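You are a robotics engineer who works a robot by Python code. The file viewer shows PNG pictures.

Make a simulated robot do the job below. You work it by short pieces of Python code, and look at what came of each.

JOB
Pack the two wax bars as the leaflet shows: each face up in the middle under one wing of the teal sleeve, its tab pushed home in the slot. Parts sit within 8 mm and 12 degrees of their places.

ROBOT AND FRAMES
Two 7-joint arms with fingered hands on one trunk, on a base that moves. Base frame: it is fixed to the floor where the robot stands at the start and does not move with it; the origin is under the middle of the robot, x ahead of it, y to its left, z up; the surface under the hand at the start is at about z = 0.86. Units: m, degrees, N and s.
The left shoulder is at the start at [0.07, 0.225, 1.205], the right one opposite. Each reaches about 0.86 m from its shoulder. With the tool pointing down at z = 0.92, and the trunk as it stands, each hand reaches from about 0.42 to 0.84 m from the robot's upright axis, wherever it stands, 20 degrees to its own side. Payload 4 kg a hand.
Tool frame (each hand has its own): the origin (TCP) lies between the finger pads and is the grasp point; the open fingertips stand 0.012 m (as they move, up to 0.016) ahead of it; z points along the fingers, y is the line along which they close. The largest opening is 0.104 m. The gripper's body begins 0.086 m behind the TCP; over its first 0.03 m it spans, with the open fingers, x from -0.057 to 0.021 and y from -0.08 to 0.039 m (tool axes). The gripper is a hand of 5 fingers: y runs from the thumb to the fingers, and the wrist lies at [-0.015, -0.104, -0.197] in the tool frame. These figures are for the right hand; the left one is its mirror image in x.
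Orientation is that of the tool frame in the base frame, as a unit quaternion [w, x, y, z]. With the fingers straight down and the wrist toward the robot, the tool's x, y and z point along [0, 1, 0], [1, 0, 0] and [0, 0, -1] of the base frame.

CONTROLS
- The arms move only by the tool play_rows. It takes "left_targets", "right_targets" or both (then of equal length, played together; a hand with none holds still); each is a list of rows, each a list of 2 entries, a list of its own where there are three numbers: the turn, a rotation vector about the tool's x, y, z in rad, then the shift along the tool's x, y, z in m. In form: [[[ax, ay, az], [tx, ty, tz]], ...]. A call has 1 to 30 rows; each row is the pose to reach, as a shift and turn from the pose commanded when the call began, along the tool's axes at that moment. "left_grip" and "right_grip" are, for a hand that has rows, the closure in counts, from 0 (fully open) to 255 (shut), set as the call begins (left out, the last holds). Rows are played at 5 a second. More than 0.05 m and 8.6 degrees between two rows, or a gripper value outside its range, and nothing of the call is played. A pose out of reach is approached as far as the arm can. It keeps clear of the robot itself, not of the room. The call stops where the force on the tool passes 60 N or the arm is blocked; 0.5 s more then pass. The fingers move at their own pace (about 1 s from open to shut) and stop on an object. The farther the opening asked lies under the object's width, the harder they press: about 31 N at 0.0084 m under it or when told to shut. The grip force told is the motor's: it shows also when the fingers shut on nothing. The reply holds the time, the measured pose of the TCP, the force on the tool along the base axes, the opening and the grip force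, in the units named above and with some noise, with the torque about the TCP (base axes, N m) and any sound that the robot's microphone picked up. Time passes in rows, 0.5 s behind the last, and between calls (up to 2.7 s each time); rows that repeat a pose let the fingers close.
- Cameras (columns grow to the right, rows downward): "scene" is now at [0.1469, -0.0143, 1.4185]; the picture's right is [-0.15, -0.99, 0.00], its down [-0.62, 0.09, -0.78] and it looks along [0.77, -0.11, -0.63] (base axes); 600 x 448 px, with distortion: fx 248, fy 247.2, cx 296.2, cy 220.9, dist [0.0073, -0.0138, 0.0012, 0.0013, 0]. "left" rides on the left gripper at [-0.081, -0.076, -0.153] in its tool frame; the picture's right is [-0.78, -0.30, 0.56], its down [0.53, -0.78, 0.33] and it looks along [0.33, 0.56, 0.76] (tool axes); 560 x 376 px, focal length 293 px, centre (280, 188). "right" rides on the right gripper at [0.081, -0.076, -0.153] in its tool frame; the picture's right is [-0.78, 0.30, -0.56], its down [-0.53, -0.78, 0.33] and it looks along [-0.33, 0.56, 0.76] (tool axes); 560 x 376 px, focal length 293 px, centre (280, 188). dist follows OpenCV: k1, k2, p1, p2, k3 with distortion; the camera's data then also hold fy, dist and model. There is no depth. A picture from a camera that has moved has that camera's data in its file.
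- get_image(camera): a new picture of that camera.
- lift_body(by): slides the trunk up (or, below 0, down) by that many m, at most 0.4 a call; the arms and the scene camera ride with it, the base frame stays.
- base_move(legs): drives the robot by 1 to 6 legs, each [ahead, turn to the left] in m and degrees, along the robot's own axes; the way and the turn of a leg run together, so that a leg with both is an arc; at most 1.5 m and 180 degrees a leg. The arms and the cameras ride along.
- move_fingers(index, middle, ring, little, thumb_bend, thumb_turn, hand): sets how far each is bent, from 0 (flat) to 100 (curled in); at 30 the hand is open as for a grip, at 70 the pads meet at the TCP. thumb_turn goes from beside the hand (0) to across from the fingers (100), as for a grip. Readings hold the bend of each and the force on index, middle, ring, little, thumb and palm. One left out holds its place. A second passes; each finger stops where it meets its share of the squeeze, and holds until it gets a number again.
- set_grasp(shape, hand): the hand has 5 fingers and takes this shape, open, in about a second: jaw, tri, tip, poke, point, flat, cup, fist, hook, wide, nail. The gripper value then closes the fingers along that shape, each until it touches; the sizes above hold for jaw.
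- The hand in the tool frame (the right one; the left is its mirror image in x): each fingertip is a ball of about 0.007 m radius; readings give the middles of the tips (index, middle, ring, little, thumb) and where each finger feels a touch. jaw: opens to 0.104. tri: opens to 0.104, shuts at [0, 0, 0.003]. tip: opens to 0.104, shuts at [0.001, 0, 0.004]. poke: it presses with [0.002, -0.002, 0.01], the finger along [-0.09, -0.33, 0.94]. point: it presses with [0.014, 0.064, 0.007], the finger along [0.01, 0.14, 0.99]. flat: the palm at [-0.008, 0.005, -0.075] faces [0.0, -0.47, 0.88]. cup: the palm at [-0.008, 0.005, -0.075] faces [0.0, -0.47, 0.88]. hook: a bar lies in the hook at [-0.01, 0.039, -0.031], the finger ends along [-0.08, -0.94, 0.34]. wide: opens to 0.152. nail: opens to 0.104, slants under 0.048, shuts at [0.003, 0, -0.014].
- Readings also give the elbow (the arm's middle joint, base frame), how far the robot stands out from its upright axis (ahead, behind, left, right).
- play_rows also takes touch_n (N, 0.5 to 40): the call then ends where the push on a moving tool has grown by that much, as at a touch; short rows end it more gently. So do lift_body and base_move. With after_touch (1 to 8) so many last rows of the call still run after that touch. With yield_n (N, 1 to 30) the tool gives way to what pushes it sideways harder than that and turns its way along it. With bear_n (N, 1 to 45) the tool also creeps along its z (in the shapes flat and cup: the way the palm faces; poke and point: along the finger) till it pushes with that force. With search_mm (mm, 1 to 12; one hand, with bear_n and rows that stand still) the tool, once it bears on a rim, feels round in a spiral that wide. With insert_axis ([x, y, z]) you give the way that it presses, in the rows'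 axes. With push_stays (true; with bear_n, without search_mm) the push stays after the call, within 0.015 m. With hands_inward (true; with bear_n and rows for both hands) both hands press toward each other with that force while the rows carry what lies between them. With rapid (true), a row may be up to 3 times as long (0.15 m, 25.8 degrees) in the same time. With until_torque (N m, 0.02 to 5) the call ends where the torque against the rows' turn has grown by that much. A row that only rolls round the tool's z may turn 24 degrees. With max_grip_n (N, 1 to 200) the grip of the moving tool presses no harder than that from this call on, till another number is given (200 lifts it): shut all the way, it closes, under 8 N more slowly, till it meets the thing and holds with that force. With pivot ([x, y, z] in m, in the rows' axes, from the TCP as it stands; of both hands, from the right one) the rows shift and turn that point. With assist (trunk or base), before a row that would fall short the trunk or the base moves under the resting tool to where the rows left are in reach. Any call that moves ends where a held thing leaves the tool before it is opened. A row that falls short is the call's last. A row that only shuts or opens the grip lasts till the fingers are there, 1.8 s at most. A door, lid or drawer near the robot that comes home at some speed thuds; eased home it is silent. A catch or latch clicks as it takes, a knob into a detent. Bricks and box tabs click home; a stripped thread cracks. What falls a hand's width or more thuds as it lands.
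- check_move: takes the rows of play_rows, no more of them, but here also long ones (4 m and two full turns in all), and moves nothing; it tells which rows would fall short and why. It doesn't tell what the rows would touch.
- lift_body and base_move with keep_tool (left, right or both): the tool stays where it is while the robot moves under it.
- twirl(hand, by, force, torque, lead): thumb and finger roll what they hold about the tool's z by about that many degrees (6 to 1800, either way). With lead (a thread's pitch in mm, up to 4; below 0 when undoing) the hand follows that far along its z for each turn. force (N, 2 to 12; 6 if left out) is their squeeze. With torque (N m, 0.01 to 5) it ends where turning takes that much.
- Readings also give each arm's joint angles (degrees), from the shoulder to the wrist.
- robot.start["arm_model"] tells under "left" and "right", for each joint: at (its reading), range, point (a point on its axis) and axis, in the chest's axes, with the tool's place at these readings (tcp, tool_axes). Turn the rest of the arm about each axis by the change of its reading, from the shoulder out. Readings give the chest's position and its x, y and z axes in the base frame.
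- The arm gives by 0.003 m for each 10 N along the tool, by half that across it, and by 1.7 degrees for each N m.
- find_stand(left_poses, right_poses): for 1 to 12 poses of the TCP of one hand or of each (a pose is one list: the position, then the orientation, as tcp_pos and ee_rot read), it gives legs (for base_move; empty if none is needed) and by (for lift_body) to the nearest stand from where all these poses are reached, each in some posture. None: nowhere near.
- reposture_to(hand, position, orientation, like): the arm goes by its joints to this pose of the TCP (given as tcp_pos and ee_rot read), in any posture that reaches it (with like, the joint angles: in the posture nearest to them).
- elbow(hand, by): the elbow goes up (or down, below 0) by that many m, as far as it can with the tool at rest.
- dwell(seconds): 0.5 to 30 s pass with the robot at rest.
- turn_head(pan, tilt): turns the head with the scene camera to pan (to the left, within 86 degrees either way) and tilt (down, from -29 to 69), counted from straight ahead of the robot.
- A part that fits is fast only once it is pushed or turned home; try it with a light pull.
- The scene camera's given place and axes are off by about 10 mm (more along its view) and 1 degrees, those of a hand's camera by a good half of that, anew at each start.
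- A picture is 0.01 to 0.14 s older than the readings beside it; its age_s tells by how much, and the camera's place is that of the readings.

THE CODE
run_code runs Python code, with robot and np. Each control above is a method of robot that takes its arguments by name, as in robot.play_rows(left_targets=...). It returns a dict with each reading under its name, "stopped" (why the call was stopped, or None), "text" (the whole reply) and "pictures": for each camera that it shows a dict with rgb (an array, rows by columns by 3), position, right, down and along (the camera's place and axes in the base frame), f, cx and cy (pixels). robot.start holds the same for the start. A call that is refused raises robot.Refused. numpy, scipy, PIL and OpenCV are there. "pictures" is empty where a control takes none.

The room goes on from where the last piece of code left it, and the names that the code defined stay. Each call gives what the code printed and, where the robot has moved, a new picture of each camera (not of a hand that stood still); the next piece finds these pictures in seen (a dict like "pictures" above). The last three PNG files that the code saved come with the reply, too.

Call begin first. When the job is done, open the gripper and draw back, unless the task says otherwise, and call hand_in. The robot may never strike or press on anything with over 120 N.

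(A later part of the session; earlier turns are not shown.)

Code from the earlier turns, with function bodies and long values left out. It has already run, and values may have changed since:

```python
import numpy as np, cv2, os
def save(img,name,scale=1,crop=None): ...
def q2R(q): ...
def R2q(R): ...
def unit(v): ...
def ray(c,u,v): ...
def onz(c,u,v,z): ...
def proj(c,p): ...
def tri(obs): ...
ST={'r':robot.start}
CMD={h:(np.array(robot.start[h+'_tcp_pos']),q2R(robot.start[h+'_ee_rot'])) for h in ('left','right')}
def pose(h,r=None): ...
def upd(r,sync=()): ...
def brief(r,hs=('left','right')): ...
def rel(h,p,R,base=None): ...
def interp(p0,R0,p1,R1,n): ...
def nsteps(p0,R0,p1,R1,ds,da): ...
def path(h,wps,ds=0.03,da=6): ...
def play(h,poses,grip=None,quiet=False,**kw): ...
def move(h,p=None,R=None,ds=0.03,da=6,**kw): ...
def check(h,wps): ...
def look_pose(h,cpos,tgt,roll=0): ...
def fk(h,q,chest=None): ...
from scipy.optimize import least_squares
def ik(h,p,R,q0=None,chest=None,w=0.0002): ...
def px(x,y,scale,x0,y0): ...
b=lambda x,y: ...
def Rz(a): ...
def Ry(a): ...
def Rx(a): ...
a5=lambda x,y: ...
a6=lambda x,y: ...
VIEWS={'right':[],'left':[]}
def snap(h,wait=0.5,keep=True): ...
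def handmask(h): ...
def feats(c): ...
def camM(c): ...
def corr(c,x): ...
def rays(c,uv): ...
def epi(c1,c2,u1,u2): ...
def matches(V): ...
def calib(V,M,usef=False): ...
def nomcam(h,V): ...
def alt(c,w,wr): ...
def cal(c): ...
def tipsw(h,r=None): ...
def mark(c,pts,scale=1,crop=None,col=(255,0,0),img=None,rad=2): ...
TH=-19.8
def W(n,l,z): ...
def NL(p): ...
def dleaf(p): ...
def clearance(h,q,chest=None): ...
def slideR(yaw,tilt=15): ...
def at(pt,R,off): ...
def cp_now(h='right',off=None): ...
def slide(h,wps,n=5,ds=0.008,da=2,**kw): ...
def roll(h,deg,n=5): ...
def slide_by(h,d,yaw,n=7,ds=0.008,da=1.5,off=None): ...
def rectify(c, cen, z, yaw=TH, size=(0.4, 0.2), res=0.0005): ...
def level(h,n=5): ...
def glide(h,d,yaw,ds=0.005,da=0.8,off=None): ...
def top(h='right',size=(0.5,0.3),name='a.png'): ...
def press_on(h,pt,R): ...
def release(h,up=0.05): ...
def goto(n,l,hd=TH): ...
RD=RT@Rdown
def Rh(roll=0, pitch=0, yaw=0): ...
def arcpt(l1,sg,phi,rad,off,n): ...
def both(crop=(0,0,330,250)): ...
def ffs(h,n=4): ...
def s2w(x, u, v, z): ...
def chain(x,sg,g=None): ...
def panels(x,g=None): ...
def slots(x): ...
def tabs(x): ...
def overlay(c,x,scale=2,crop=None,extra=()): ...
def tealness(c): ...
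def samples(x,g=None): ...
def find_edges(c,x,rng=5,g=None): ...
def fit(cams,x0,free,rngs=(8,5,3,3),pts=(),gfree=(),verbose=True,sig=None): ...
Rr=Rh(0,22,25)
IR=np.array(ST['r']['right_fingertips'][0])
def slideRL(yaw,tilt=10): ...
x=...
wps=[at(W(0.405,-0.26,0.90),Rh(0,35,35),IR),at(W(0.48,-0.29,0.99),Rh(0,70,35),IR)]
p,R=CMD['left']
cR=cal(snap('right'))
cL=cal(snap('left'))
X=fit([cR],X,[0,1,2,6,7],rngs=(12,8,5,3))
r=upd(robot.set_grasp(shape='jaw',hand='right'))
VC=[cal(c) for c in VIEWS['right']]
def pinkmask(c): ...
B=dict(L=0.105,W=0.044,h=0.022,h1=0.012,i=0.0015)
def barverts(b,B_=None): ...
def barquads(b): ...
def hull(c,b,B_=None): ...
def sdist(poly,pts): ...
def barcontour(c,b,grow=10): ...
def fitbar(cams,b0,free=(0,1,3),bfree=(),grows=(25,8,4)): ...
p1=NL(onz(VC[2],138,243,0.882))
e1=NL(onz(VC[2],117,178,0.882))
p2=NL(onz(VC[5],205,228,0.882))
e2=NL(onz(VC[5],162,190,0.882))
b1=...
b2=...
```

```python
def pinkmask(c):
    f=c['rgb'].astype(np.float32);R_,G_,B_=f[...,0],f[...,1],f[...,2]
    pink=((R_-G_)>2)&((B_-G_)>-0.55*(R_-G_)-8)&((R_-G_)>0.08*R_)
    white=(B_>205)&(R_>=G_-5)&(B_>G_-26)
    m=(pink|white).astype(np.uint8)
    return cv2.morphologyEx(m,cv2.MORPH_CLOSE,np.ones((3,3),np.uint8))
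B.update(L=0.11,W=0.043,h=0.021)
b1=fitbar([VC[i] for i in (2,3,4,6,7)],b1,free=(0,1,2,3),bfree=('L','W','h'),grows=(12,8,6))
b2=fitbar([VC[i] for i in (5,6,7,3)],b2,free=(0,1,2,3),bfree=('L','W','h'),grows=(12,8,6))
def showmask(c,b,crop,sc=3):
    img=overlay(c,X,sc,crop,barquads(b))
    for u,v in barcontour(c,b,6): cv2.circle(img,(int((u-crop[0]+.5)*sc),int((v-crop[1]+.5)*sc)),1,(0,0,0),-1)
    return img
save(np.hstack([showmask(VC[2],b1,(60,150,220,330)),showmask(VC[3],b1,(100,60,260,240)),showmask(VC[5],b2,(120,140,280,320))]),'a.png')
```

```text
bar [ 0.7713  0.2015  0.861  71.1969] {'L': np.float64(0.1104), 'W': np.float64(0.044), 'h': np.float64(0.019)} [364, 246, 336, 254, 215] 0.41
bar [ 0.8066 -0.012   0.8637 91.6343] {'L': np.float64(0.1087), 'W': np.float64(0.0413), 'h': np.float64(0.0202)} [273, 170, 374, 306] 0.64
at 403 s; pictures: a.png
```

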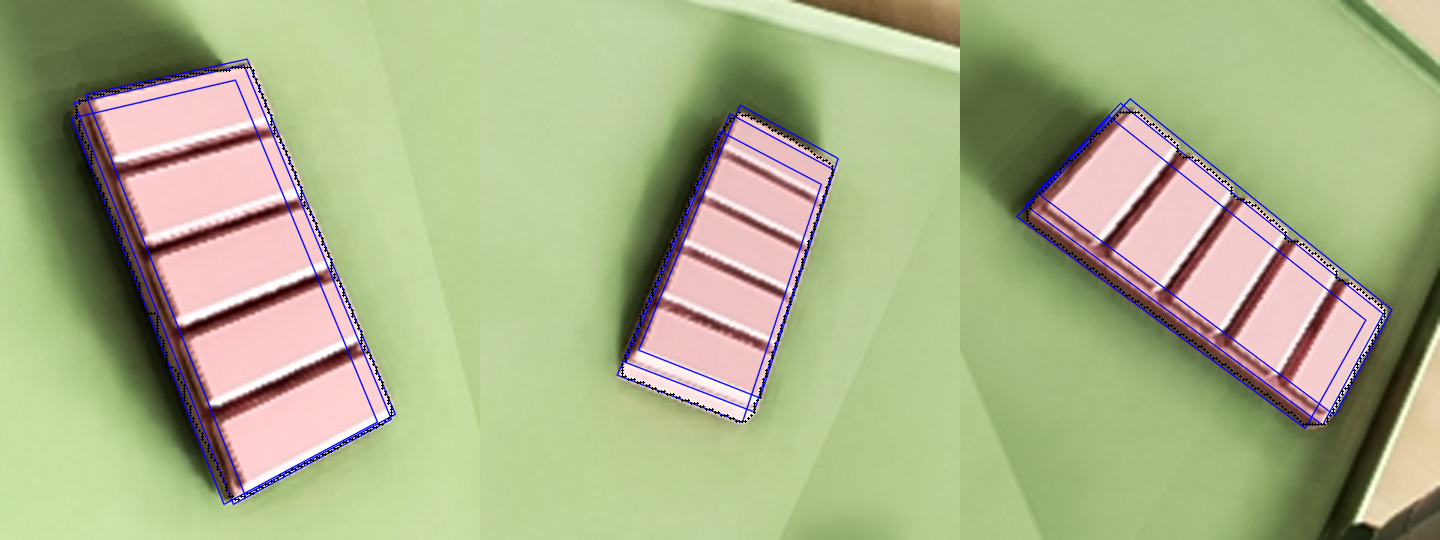

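```python
r=move('right',W(0.50,-0.22,1.03),Rz(10)@RD,ds=0.025,da=4,quiet=True)
r=move('left',W(0.47,0.16,1.05),Rz(-20)@RD,ds=0.025,da=4,quiet=True)
r=upd(robot.base_move(legs=[[0.11,0]]),sync=('left','right'));print(NL(r['robot x, y, heading']),r['chest position'])
r=upd(robot.set_grasp(shape='tri',hand='right'));r=upd(robot.set_grasp(shape='tri',hand='left'))
Rg=Rz(b2[3]-90)@RD
print(check('right',[(W(b2[0],b2[1],0.96),Rg),(W(b2[0],b2[1],0.875),Rg),(W(b2[0],b2[1],0.96),Rg),(W(0.514,-0.088,0.95),Rz(88)@RD),(W(0.514,-0.088,0.875),Rz(88)@RD)]))
Rg1=Rz(b1[3]-90)@RD
print(check('left',[(W(b1[0],b1[1],0.96),Rg1),(W(b1[0],b1[1],0.875),Rg1),(W(b1[0],b1[1],0.96),Rg1),(W(0.514,-0.02,0.95),Rz(-92)@RD),(W(0.514,-0.02,0.875),Rz(-92)@RD)]))
q=None
for p,R in [(W(b1[0],b1[1],0.96),Rg1),(W(b1[0],b1[1],0.875),Rg1),(W(0.62,0.05,0.96),Rz(-55)@RD),(W(0.514,-0.02,0.875),Rz(-92)@RD)]:
    q,e1,e2,pts=ik('left',p,R,q);print(np.round(q),round(e1,4),NL(pts[3]),round(clearance('left',q),3))
```

```text
[  0.0482  -0.0682 -20.    ] [0.0166, -0.0775, 1.1717]
right hand would fall short: row 1, 2, 3 (row 1: the arm is stretched; short by 0.007 m and 0.0 degrees; another posture of the arm reaches the last pose; with assist the robot looks for a place from which the rows are in reach)
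right fingertips at the last pose, as now bent (base frame): [[0.471, -0.2, 0.871], [0.486, -0.206, 0.87], [0.477, -0.273, 0.929], [0.487, -0.278, 0.936], [0.434, -0.312, 0.873]]
every row is in reach
left fingertips at the last pose, as now bent (base frame): [[0.449, -0.245, 0.873], [0.464, -0.252, 0.871], [0.504, -0.196, 0.93], [0.514, -0.2, 0.934], [0.5, -0.138, 0.873]]
[ 63.  27. -32.  61.  48. -76.  -6.] 0.0 [0.3889 0.2973 1.0521] 0.117
[ 56.  26. -32.  58.  48. -66.  -9.] 0.0 [0.3744 0.2916 1.0178] 0.11
[ 53.  30. -36.  96.  65. -85. -12.] 0.0 [0.3569 0.3089 1.0059] 0.21
[ 43.  27. -43. 102.  75. -85. -39.] 0.0 [0.3307 0.2919 0.9607] 0.222
at 413 s; pictures: scene, right, left
```

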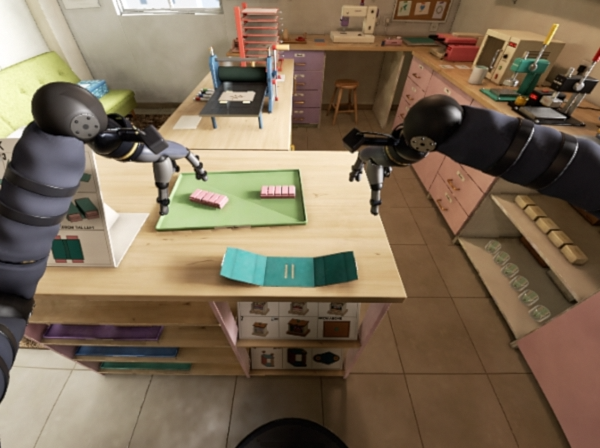

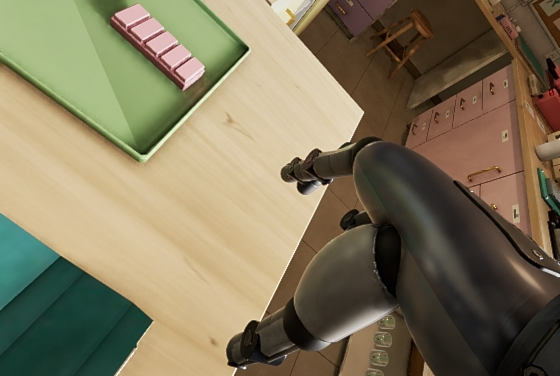

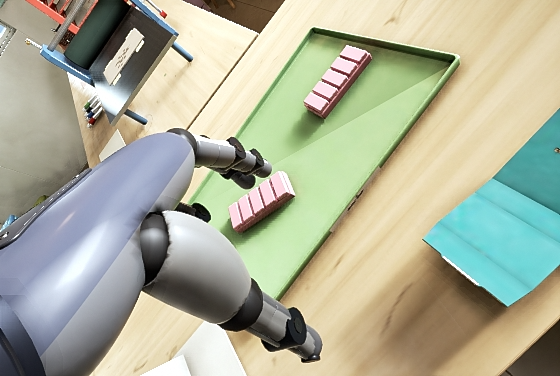

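```python
r=upd(robot.base_move(legs=[[0.04,0]]),sync=('left','right'));print(NL(r['robot x, y, heading']),r['chest position'])
B.update(L=0.11,W=0.043,h=0.021)
print(check('right',[(W(b2[0],b2[1],0.96),Rg),(W(b2[0],b2[1],0.875),Rg),(W(b2[0],b2[1],0.96),Rg),(W(0.514,-0.088,0.95),Rz(88)@RD),(W(0.514,-0.088,0.875),Rz(88)@RD)]))
r=move('left',W(0.50,0.20,1.05),Rz(-20)@RD,ds=0.025,da=4,quiet=True)
r=move('right',W(b2[0]-0.02,b2[1]-0.03,0.97),Rg,ds=0.025,da=4,grip=95,max_grip_n=14)
c1=cal(snap('right'))
r=move('right',W(b2[0],b2[1],0.925),Rg,ds=0.015,da=4)
c2=cal(snap('right'))
b2n=fitbar([c1,c2],[b2[0],b2[1],0.862,b2[3]],grows=(12,8,6))
print(ST['r']['right_fingertips'],[NL(t_) for t_ in tipsw('right')])
save(np.hstack([showmask(c1,b2n,(100,100,360,376)),showmask(c2,b2n,(100,100,360,376))]),'a.png')
```

```text
[  0.0869  -0.0711 -19.8   ] [0.0561, -0.0923, 1.1709]
every row is in reach
right fingertips at the last pose, as now bent (base frame): [[0.469, -0.199, 0.873], [0.484, -0.206, 0.872], [0.475, -0.273, 0.931], [0.485, -0.278, 0.938], [0.432, -0.312, 0.875]]
t 420.7 stopped: None
  right p [0.727, -0.3045, 0.971] q [0.0, 0.809, 0.587, 0.0] F [-0.1, 0.7, 0.2] w 0.0678 g 0.1 ff [0.1, 0.1, 0.0, 0.0, 0.0, 0.0]
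t 422.4 stopped: None
  right p [0.7539, -0.2848, 0.9252] q [-0.001, 0.809, 0.587, 0.001] F [0.4, 0.3, 0.2] w 0.0678 g 0.0 ff [0.0, 0.0, 0.0, 0.0, 0.1, 0.0]
bar [ 0.8075 -0.0111  0.862  91.4478] {} [305, 371] 0.91
[[0.0092, 0.0384, 0.004], [-0.009, 0.0397, 0.0029], [-0.0249, -0.0075, -0.0561], [-0.036, -0.0082, -0.061], [0.0002, -0.0416, 0.0035]] [array([ 0.8436, -0.0025,  0.9211]), array([ 0.8454, -0.0206,  0.9221]), array([ 0.7987, -0.038 ,  0.9811]), array([ 0.7983, -0.0491,  0.9859]), array([ 0.7639, -0.0139,  0.9215])]
at 423 s; pictures: scene, right, left, a.png
```

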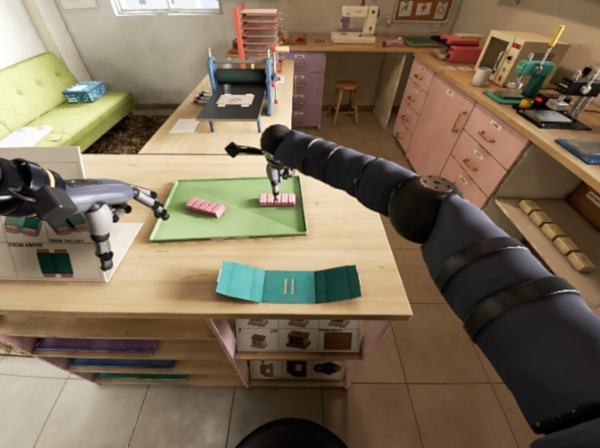

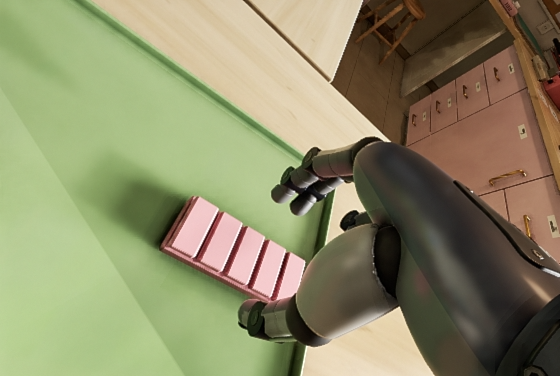

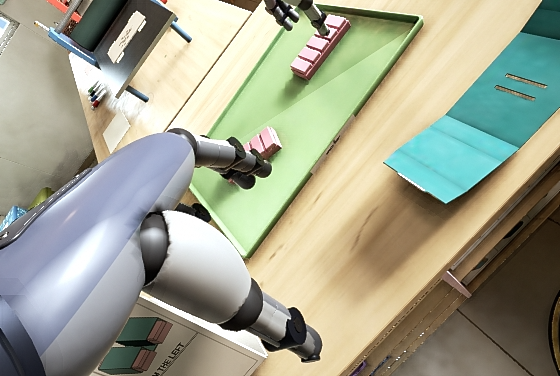

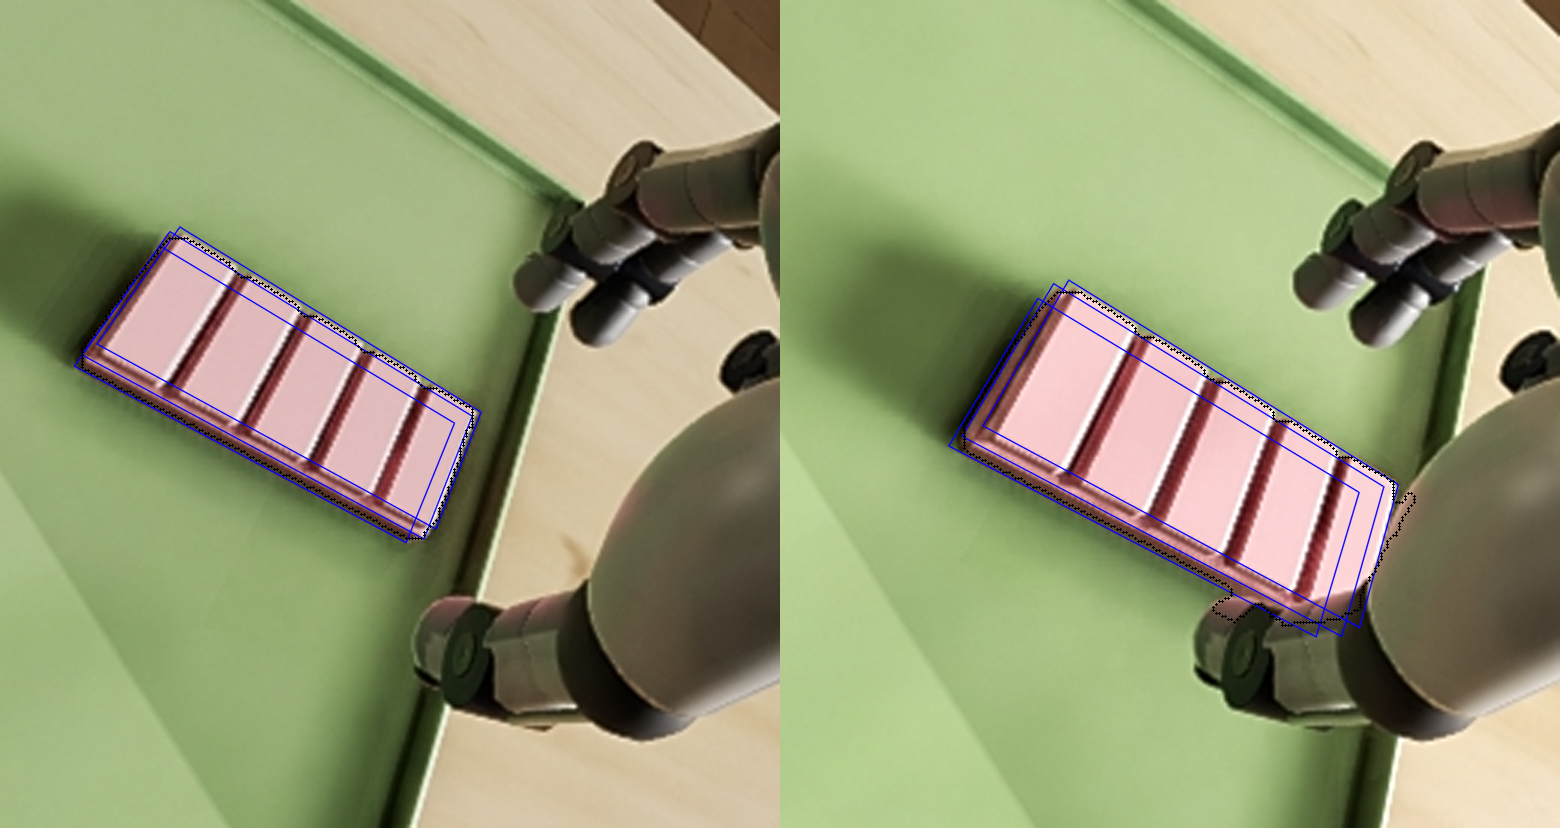

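```python
b2=b2n
r=move('right',W(b2[0]+0.001,b2[1],0.895),Rg,ds=0.01,quiet=True)
r=move('right',W(b2[0]+0.001,b2[1],0.8765),Rg,ds=0.004,touch_n=3)
r=play('right',[CMD['right']]*5,grip=255,max_grip_n=14)
print(r['right_fingertips'],r.get('right_touch'))
cg=cal(snap('right',keep=False))
r=move('right',W(b2[0],b2[1],0.95),Rg,ds=0.008)
ch=cal(snap('right',keep=False));print(ST['r']['right_mean force'])
save(np.hstack([overlay(cg,X,3,(140,130,400,376),barquads(b2)),cv2.resize(ch['rgb'][130:376,140:400],None,fx=3,fy=3,interpolation=cv2.INTER_CUBIC)]),'a.png')
```

```text
t 424.9 stopped: stopped in row 2 (right hand): the force on the tool changed by as much as was asked; the commanded pose now lies on the row's line, as far along as the tool got
  right p [0.7561, -0.2844, 0.8948] q [0.003, 0.809, 0.588, 0.002] F [0.3, 0.3, 1.6] w 0.0678 g 0.0 ff [0.1, 1.8, 0.0, 0.0, 0.1, 0.0]
   >> right_touch: [-, [-0.0117, 0.0405, 0.0115], -, -, -]
t 428.6 stopped: None
  right p [0.7577, -0.2856, 0.8959] q [0.001, 0.809, 0.588, 0.0] F [-1.4, 0.2, 0.5] w 0.0 g 13.9 ff [0.1, 0.1, 0.0, 0.0, 0.0, 0.0]
[[0.009, 0.0026, 0.0042], [-0.0085, 0.0014, 0.0027], [-0.025, -0.0059, -0.0642], [-0.0375, -0.0073, -0.0695], [-0.0001, -0.0043, 0.0022]] None
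t 431.4 stopped: None
  right p [0.7595, -0.2842, 0.9494] q [-0.002, 0.811, 0.585, -0.001] F [-0.6, -0.1, -0.5] w 0.0 g 13.9 ff [0.0, 0.0, 0.0, 0.0, 0.1, 0.0]
[0.1, 0.03, 0.04]
at 432 s; pictures: scene, right, a.png
```

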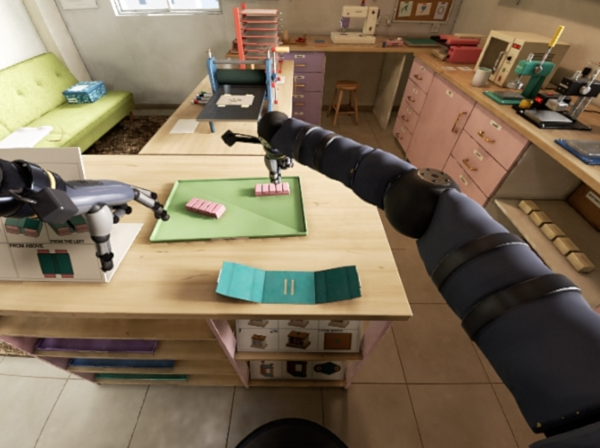

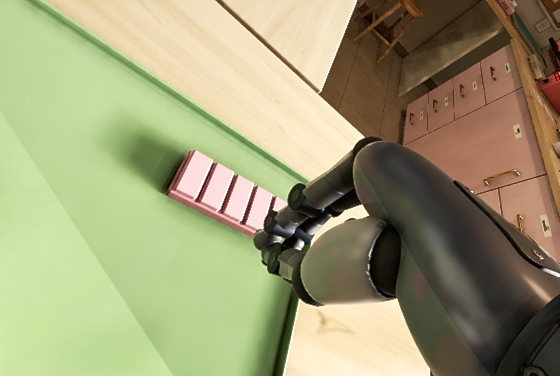

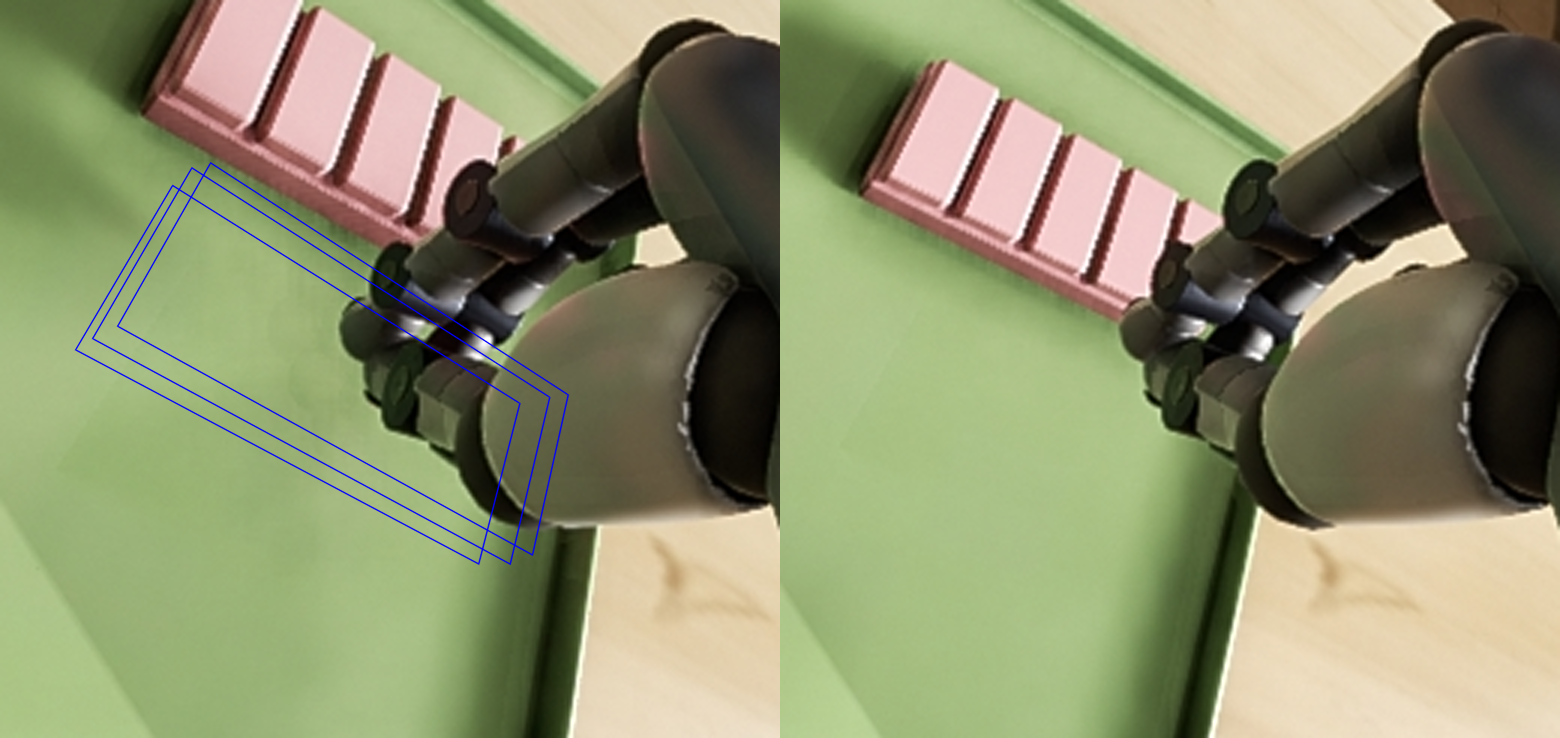

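```python
r=play('right',[CMD['right']]*3,grip=95)
c1=cal(snap('right'));cL=cal(snap('left'))
p2=NL(onz(c1,232,197,0.882));print(p2)
b2=fitbar([c1],[p2[0],p2[1],0.862,91],grows=(20,12,8,6))
b1n=fitbar([cL],[b1[0],b1[1],0.862,b1[3]],grows=(20,12,8,6))
print(ST['r']['right_joint angles'],ST['r']['chest position'])
X=fit([cL],X,[0,1,2])
save(np.hstack([overlay(c1,X,1.5,None,barquads(b2)),overlay(cL,X,1.5,None,barquads(b2)+barquads(b1))]),'a.png')
```

```text
t 433.4 stopped: None
  right p [0.7596, -0.2841, 0.9491] q [-0.002, 0.811, 0.585, -0.001] F [0.3, 0.0, 0.1] w 0.066 g 0.1 ff [0.1, 0.0, 0.0, 0.0, 0.1, 0.0]
[0.8597 0.0141 0.882 ]
bar [ 0.8646  0.0095  0.862  96.4214] {} [329] 0.99
bar [ 0.7712  0.2006  0.862  75.1025] {} [250] 2.59
[86.4, -5.8, -87.2, 41.3, 57.1, -64.8, 52.2] [0.0572, -0.0928, 1.1727]
fit [ 0.5213 -0.0576] [ 0.  21.   3.  -4.  17.3  3.2  0. ] n [81] med 0.69 {}
at 434 s; pictures: scene, right, a.png
```

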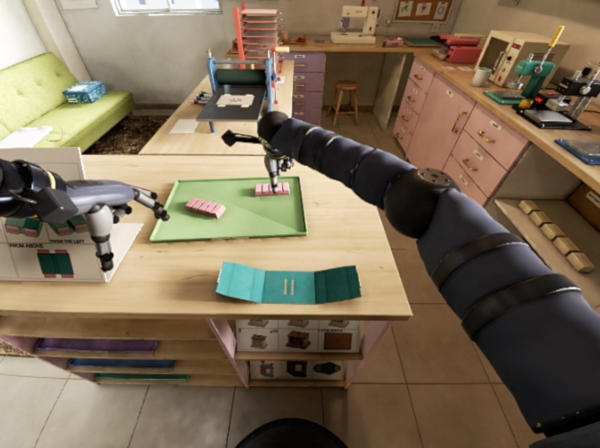

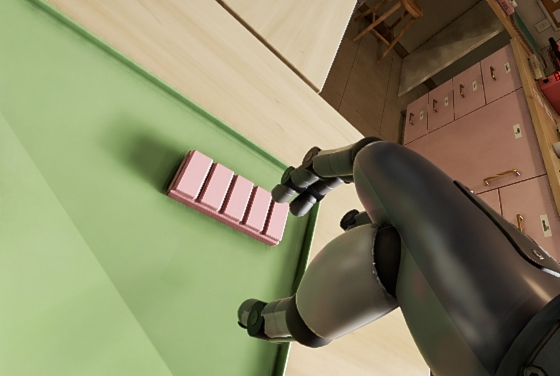

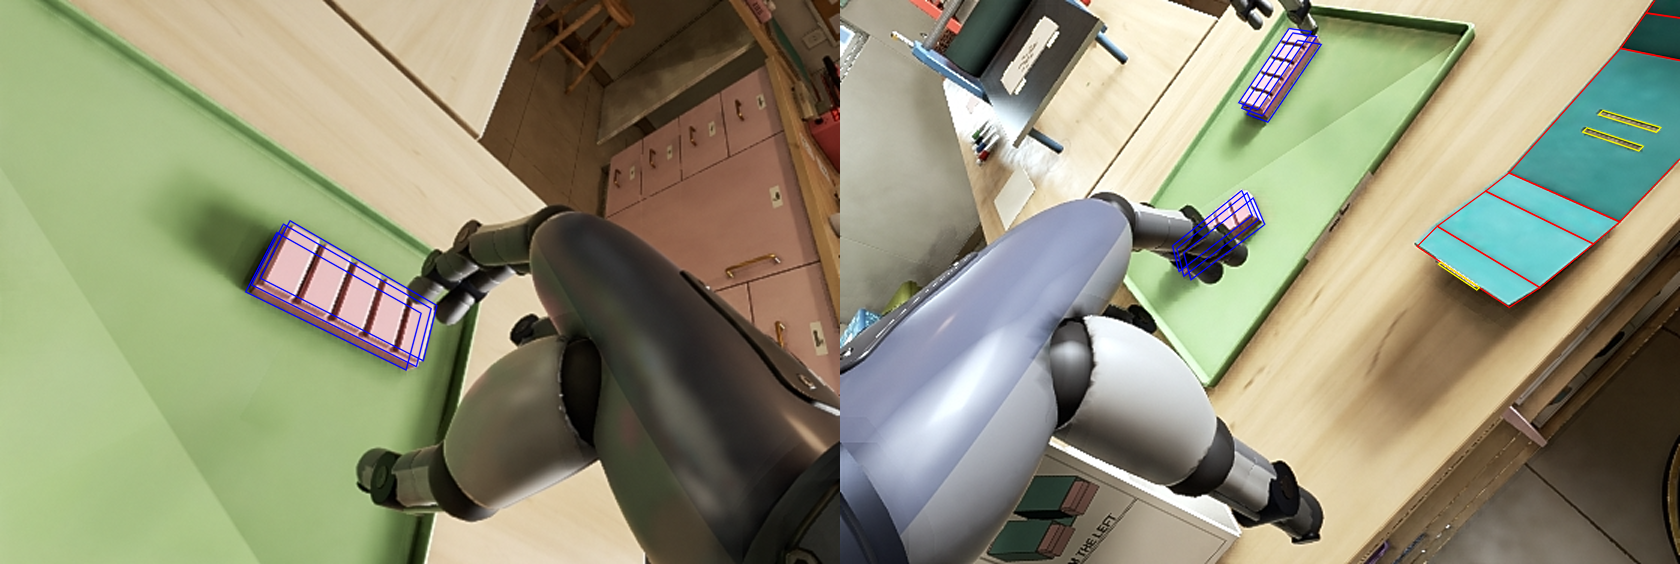

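```python
r=move('right',W(0.76,-0.03,1.0),Rg,ds=0.02,quiet=True)
r=move('left',W(0.48,0.13,1.06),Rz(-25)@RD,ds=0.025,da=4,quiet=True)
r=upd(robot.base_move(legs=[[0.05,0],[0,10]]),sync=('left','right'));print(NL(r['robot x, y, heading']),r['chest position'],r['stopped'])
Rg=Rz(b2[3]-90)@RD
print(check('right',[(W(b2[0],b2[1],0.94),Rg),(W(b2[0],b2[1],0.875),Rg),(W(b2[0],b2[1],0.96),Rg),(W(0.514,-0.088,0.95),Rz(88)@RD),(W(0.514,-0.088,0.875),Rz(88)@RD)]))
print(ik('right',W(b2[0],b2[1],0.875),Rg)[:3])
r=move('right',W(b2[0],b2[1],0.93),Rg,ds=0.015,da=4,grip=115)
c2=cal(snap('right'))
b2=fitbar([c2],b2,grows=(20,12,8,6))
save(showmask(c2,b2,(100,100,360,376)),'a.png')
```

```text
[  0.1355  -0.068  -10.    ] [0.1052, -0.1098, 1.1701] None
every row is in reach
right fingertips at the last pose, as now bent (base frame): [[0.461, -0.215, 0.87], [0.477, -0.223, 0.87], [0.475, -0.272, 0.929], [0.486, -0.277, 0.936], [0.439, -0.294, 0.871]]
(array([ 80.3358,   9.2693, -90.7622,  53.5753,  52.4656, -59.839 ,  58.607 ]), np.float64(2.8409100343179287e-06), np.float64(0.0003386819739424626))
t 441.4 stopped: None
  right p [0.8168, -0.2825, 0.9284] q [0.001, 0.785, 0.62, 0.0] F [0.4, 0.3, 0.8] w 0.0559 g 0.1 ff [0.0, 0.0, 0.0, 0.0, 0.0, 0.0]
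bar [ 0.863   0.0095  0.862  96.317 ] {} [379] 1.0
at 442 s; pictures: scene, right, left, a.png
```

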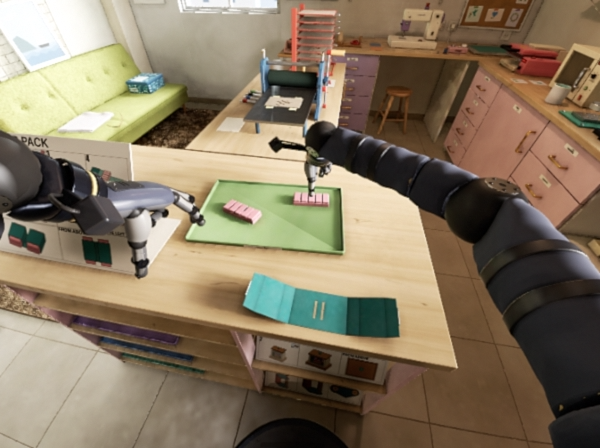

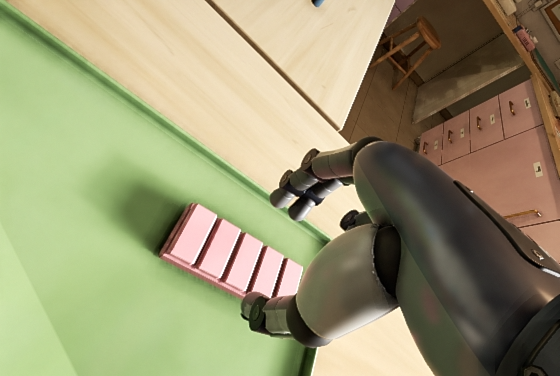

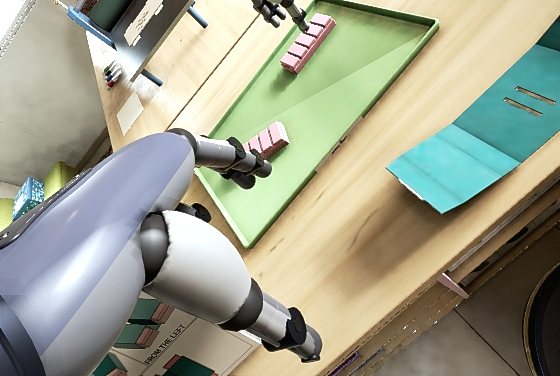

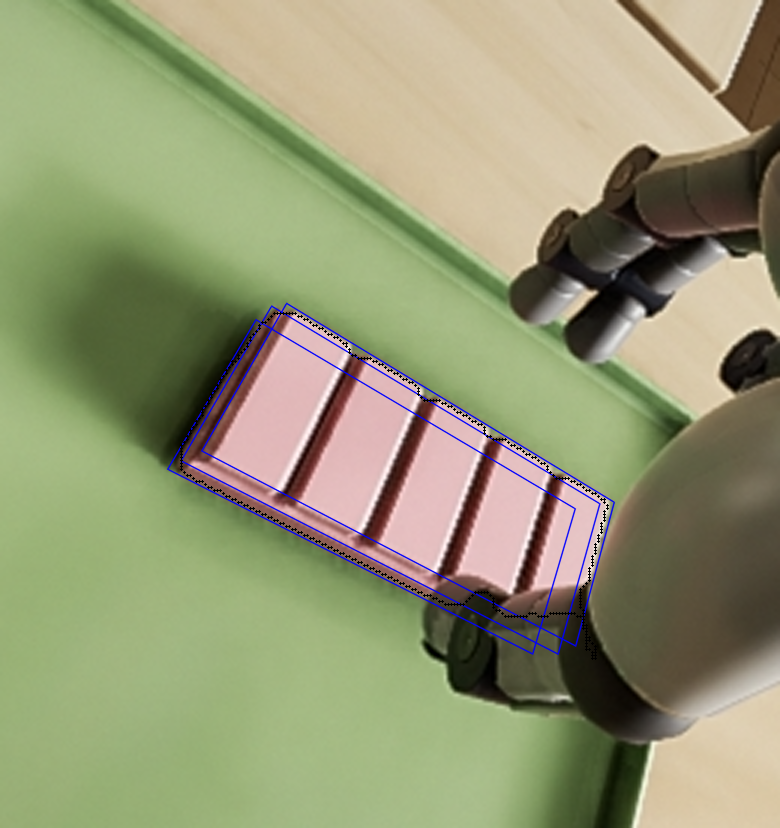

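```python
print(ST['r']['right_fingertips'])
r=move('right',W(b2[0]+0.001,b2[1],0.900),Rg,ds=0.006,touch_n=3)
c2=cal(snap('right',keep=False));bb=fitbar([c2],b2,grows=(20,12,8,6))
if not r['stopped'] and np.abs(bb-b2)[:2].max()<0.005:
    r=move('right',W(b2[0]+0.001,b2[1],0.8765),Rg,ds=0.004,touch_n=3)
c3=cal(snap('right',keep=False))
print([NL(t_) for t_ in tipsw('right')[[0,1,4]]])
save(np.hstack([overlay(c2,X,3,(140,130,400,376),barquads(b2)),overlay(c3,X,3,(140,130,400,376),barquads(b2))]),'a.png')
```

```text
[[0.0086, 0.0363, 0.004], [-0.0086, 0.035, 0.0036], [-0.0255, -0.0064, -0.0558], [-0.0364, -0.0085, -0.0624], [-0.0001, -0.0358, 0.0036]]
t 443.5 stopped: None
  right p [0.8188, -0.2828, 0.9005] q [0.001, 0.785, 0.62, 0.0] F [0.8, -0.5, 0.2] w 0.0559 g 0.0 ff [0.1, 0.0, 0.0, 0.0, 0.0, 0.0]
bar [ 0.8646  0.0091  0.862  95.5621] {} [363] 1.01
t 445.7 stopped: None
  right p [0.8159, -0.2837, 0.8771] q [0.001, 0.785, 0.62, 0.0] F [-0.5, -0.5, -0.4] w 0.0559 g 0.0 ff [0.1, 0.0, 0.0, 0.0, 0.0, 0.0]
[array([0.8989, 0.0223, 0.8729]), array([0.8995, 0.005 , 0.8734]), array([0.8282, 0.0056, 0.8732])]
at 446 s; pictures: scene, right, a.png
```

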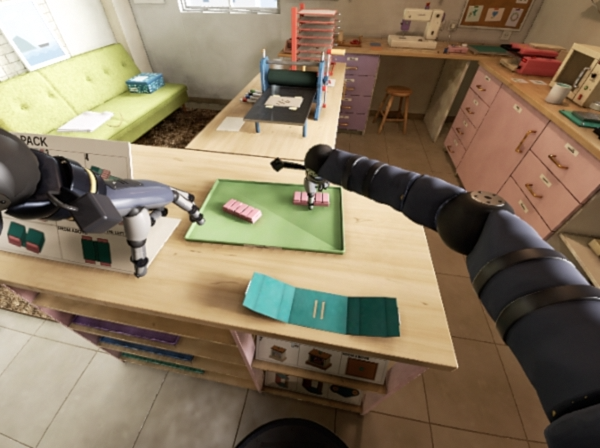

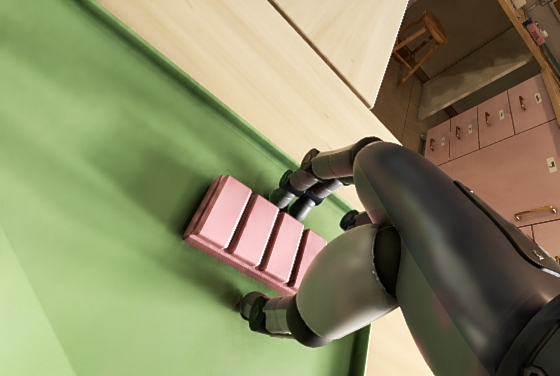

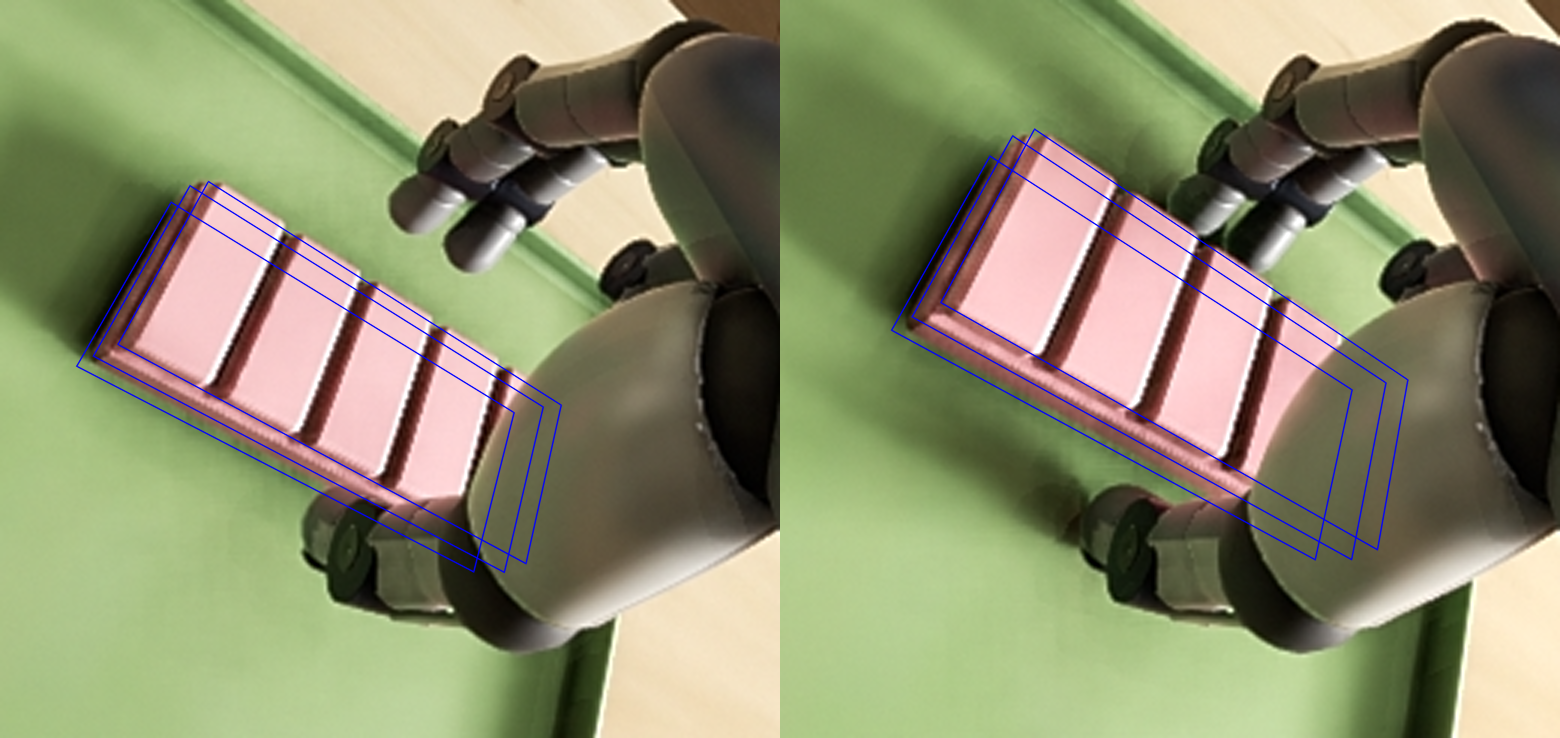

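```python
r=play('right',[CMD['right']]*5,grip=255,max_grip_n=14)
print(r['right_fingertips'],r.get('right_touch'))
cg=cal(snap('right',keep=False))
if r['right_grip_width']>0.03:
    r=move('right',W(b2[0]-0.005,b2[1],0.95),Rg,ds=0.008)
ch=cal(snap('right',keep=False));print(ST['r']['right_mean force'])
save(np.hstack([overlay(cg,X,3,(140,130,400,376),barquads(b2)),cv2.resize(ch['rgb'][130:376,140:400],None,fx=3,fy=3,interpolation=cv2.INTER_CUBIC)]),'a.png')
```

```text
t 448.4 stopped: None
  right p [0.816, -0.2835, 0.8768] q [0.001, 0.785, 0.62, 0.0] F [-0.2, -0.1, 0.0] w 0.038 g 14.6 ff [6.6, 6.5, 0.0, 0.1, 13.2, 0.0]
   >> right_touch: [[0.008, 0.0207, 0.0042], [-0.0091, 0.0201, 0.0045], -, -, [0.0002, -0.0227, 0.0028]]
[[0.0083, 0.0259, 0.0043], [-0.0089, 0.0256, 0.0043], [-0.0254, -0.0059, -0.0652], [-0.0373, -0.0047, -0.0704], [-0.0006, -0.0282, 0.0034]] [[0.008, 0.0207, 0.0042], [-0.0091, 0.0201, 0.0045], None, None, [0.0002, -0.0227, 0.0028]]
t 451.3 stopped: None
  right p [0.8104, -0.2812, 0.9479] q [0.002, 0.785, 0.62, 0.001] F [0.0, -0.3, -0.7] w 0.0382 g 14.4 ff [6.7, 6.6, 0.0, 0.0, 13.1, 0.0]
   >> right_touch: [[0.0085, 0.0208, 0.0036], [-0.0092, 0.0216, 0.0042], -, -, [-0.0007, -0.0227, 0.0034]]
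[0.08, 0.0, -0.53]
at 452 s; pictures: scene, right, a.png
```

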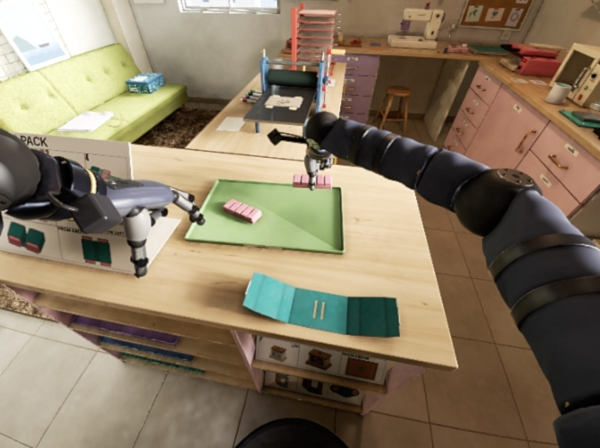

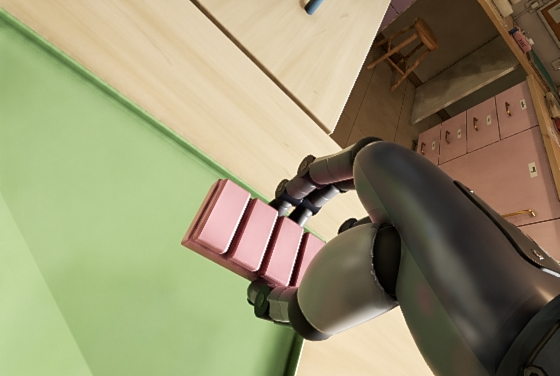

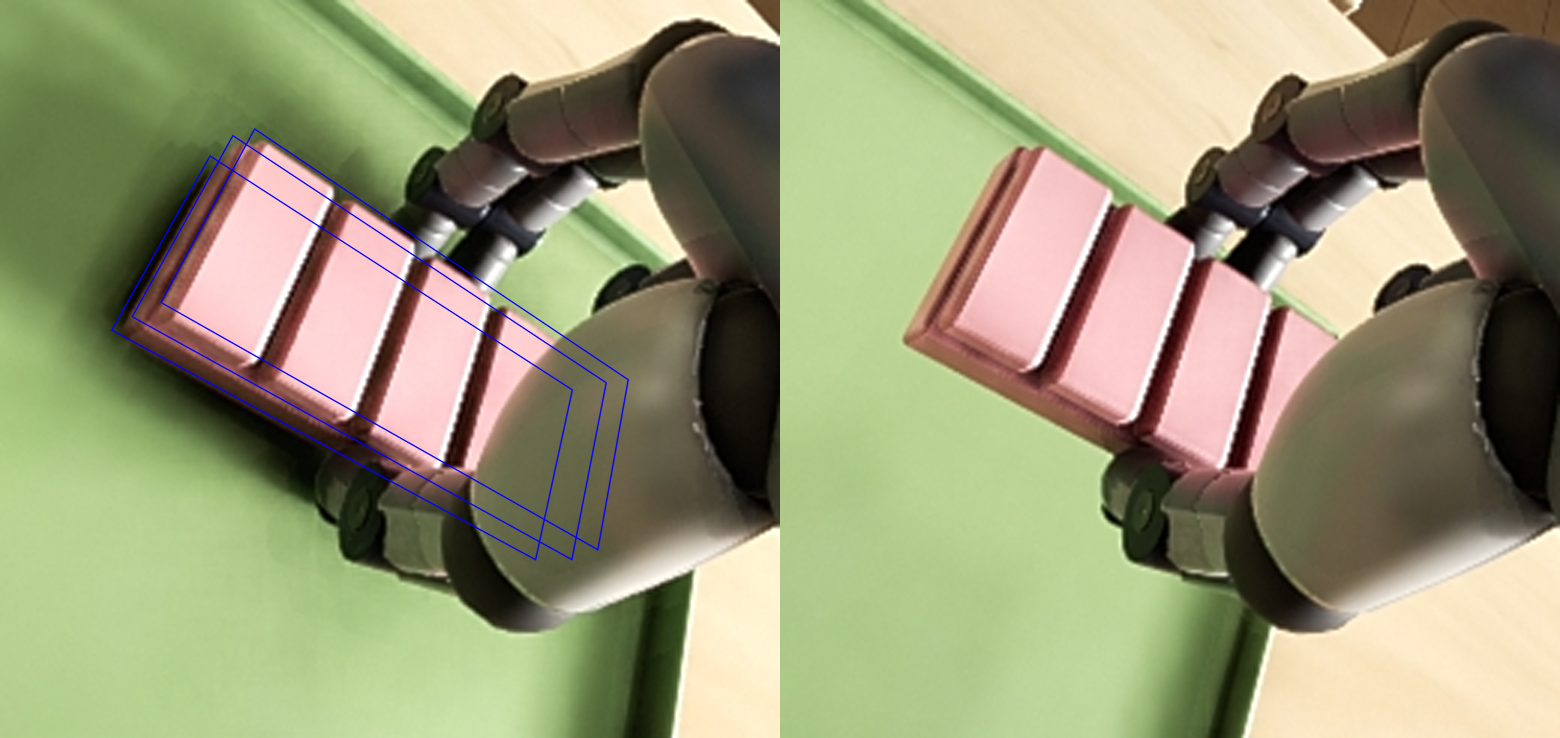

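```python
r=move('right',W(0.72,-0.06,0.97),Rz(30)@RD,ds=0.015,da=3,quiet=True)
r=upd(robot.base_move(legs=[[0,-10],[-0.09,0]]),sync=('left','right'));print(NL(r['robot x, y, heading']),r['stopped'])
r=move('left',W(0.50,0.18,1.02),Rz(-45)@RD,ds=0.025,da=4,quiet=True)
Rp=Rz(89)@RD
r=move('right',W(0.517,-0.095,0.94),Rp,ds=0.015,da=3)
cR=cal(snap('right'));cL=cal(snap('left'))
XR_=fit([cR],X,[0,1,2,3,6]);XL_=fit([cL],X,[0,1,2,3,6]);XB=fit([cL,cR],X,[0,1,2,3,4,6,7],gfree=['z'])
save(np.hstack([overlay(cL,XL_,1.6),overlay(cR,XR_,1.6)]),'a.png')
```

```text
[  0.0422  -0.0658 -20.2   ] None
t 463.8 stopped: None
  right p [0.4525, -0.2639, 0.9416] q [0.002, 0.179, 0.984, -0.001] F [-1.1, 0.1, -1.1] w 0.0372 g 14.0 ff [6.9, 6.3, 0.1, 0.0, 13.1, 0.0]
   >> right_touch: [[0.0078, 0.0212, 0.0035], [-0.0094, 0.0214, 0.0038], -, -, [-0.001, -0.0231, 0.0028]]
fit [ 0.5186 -0.0622] [ 0.  23.7  3.  -4.  16.8  3.2  0. ] n [82] med 0.28 {}
fit [ 0.5209 -0.055 ] [ 0.1 23.9  3.  -4.  13.   3.2  0. ] n [96] med 0.43 {}
fit [ 0.5189 -0.0602] [-0.4 17.2  5.7 -4.   6.6 16.4  0. ] n [92, 81] med 0.46 {'z': np.float64(0.8661)}
at 465 s; pictures: scene, right, left, a.png
```

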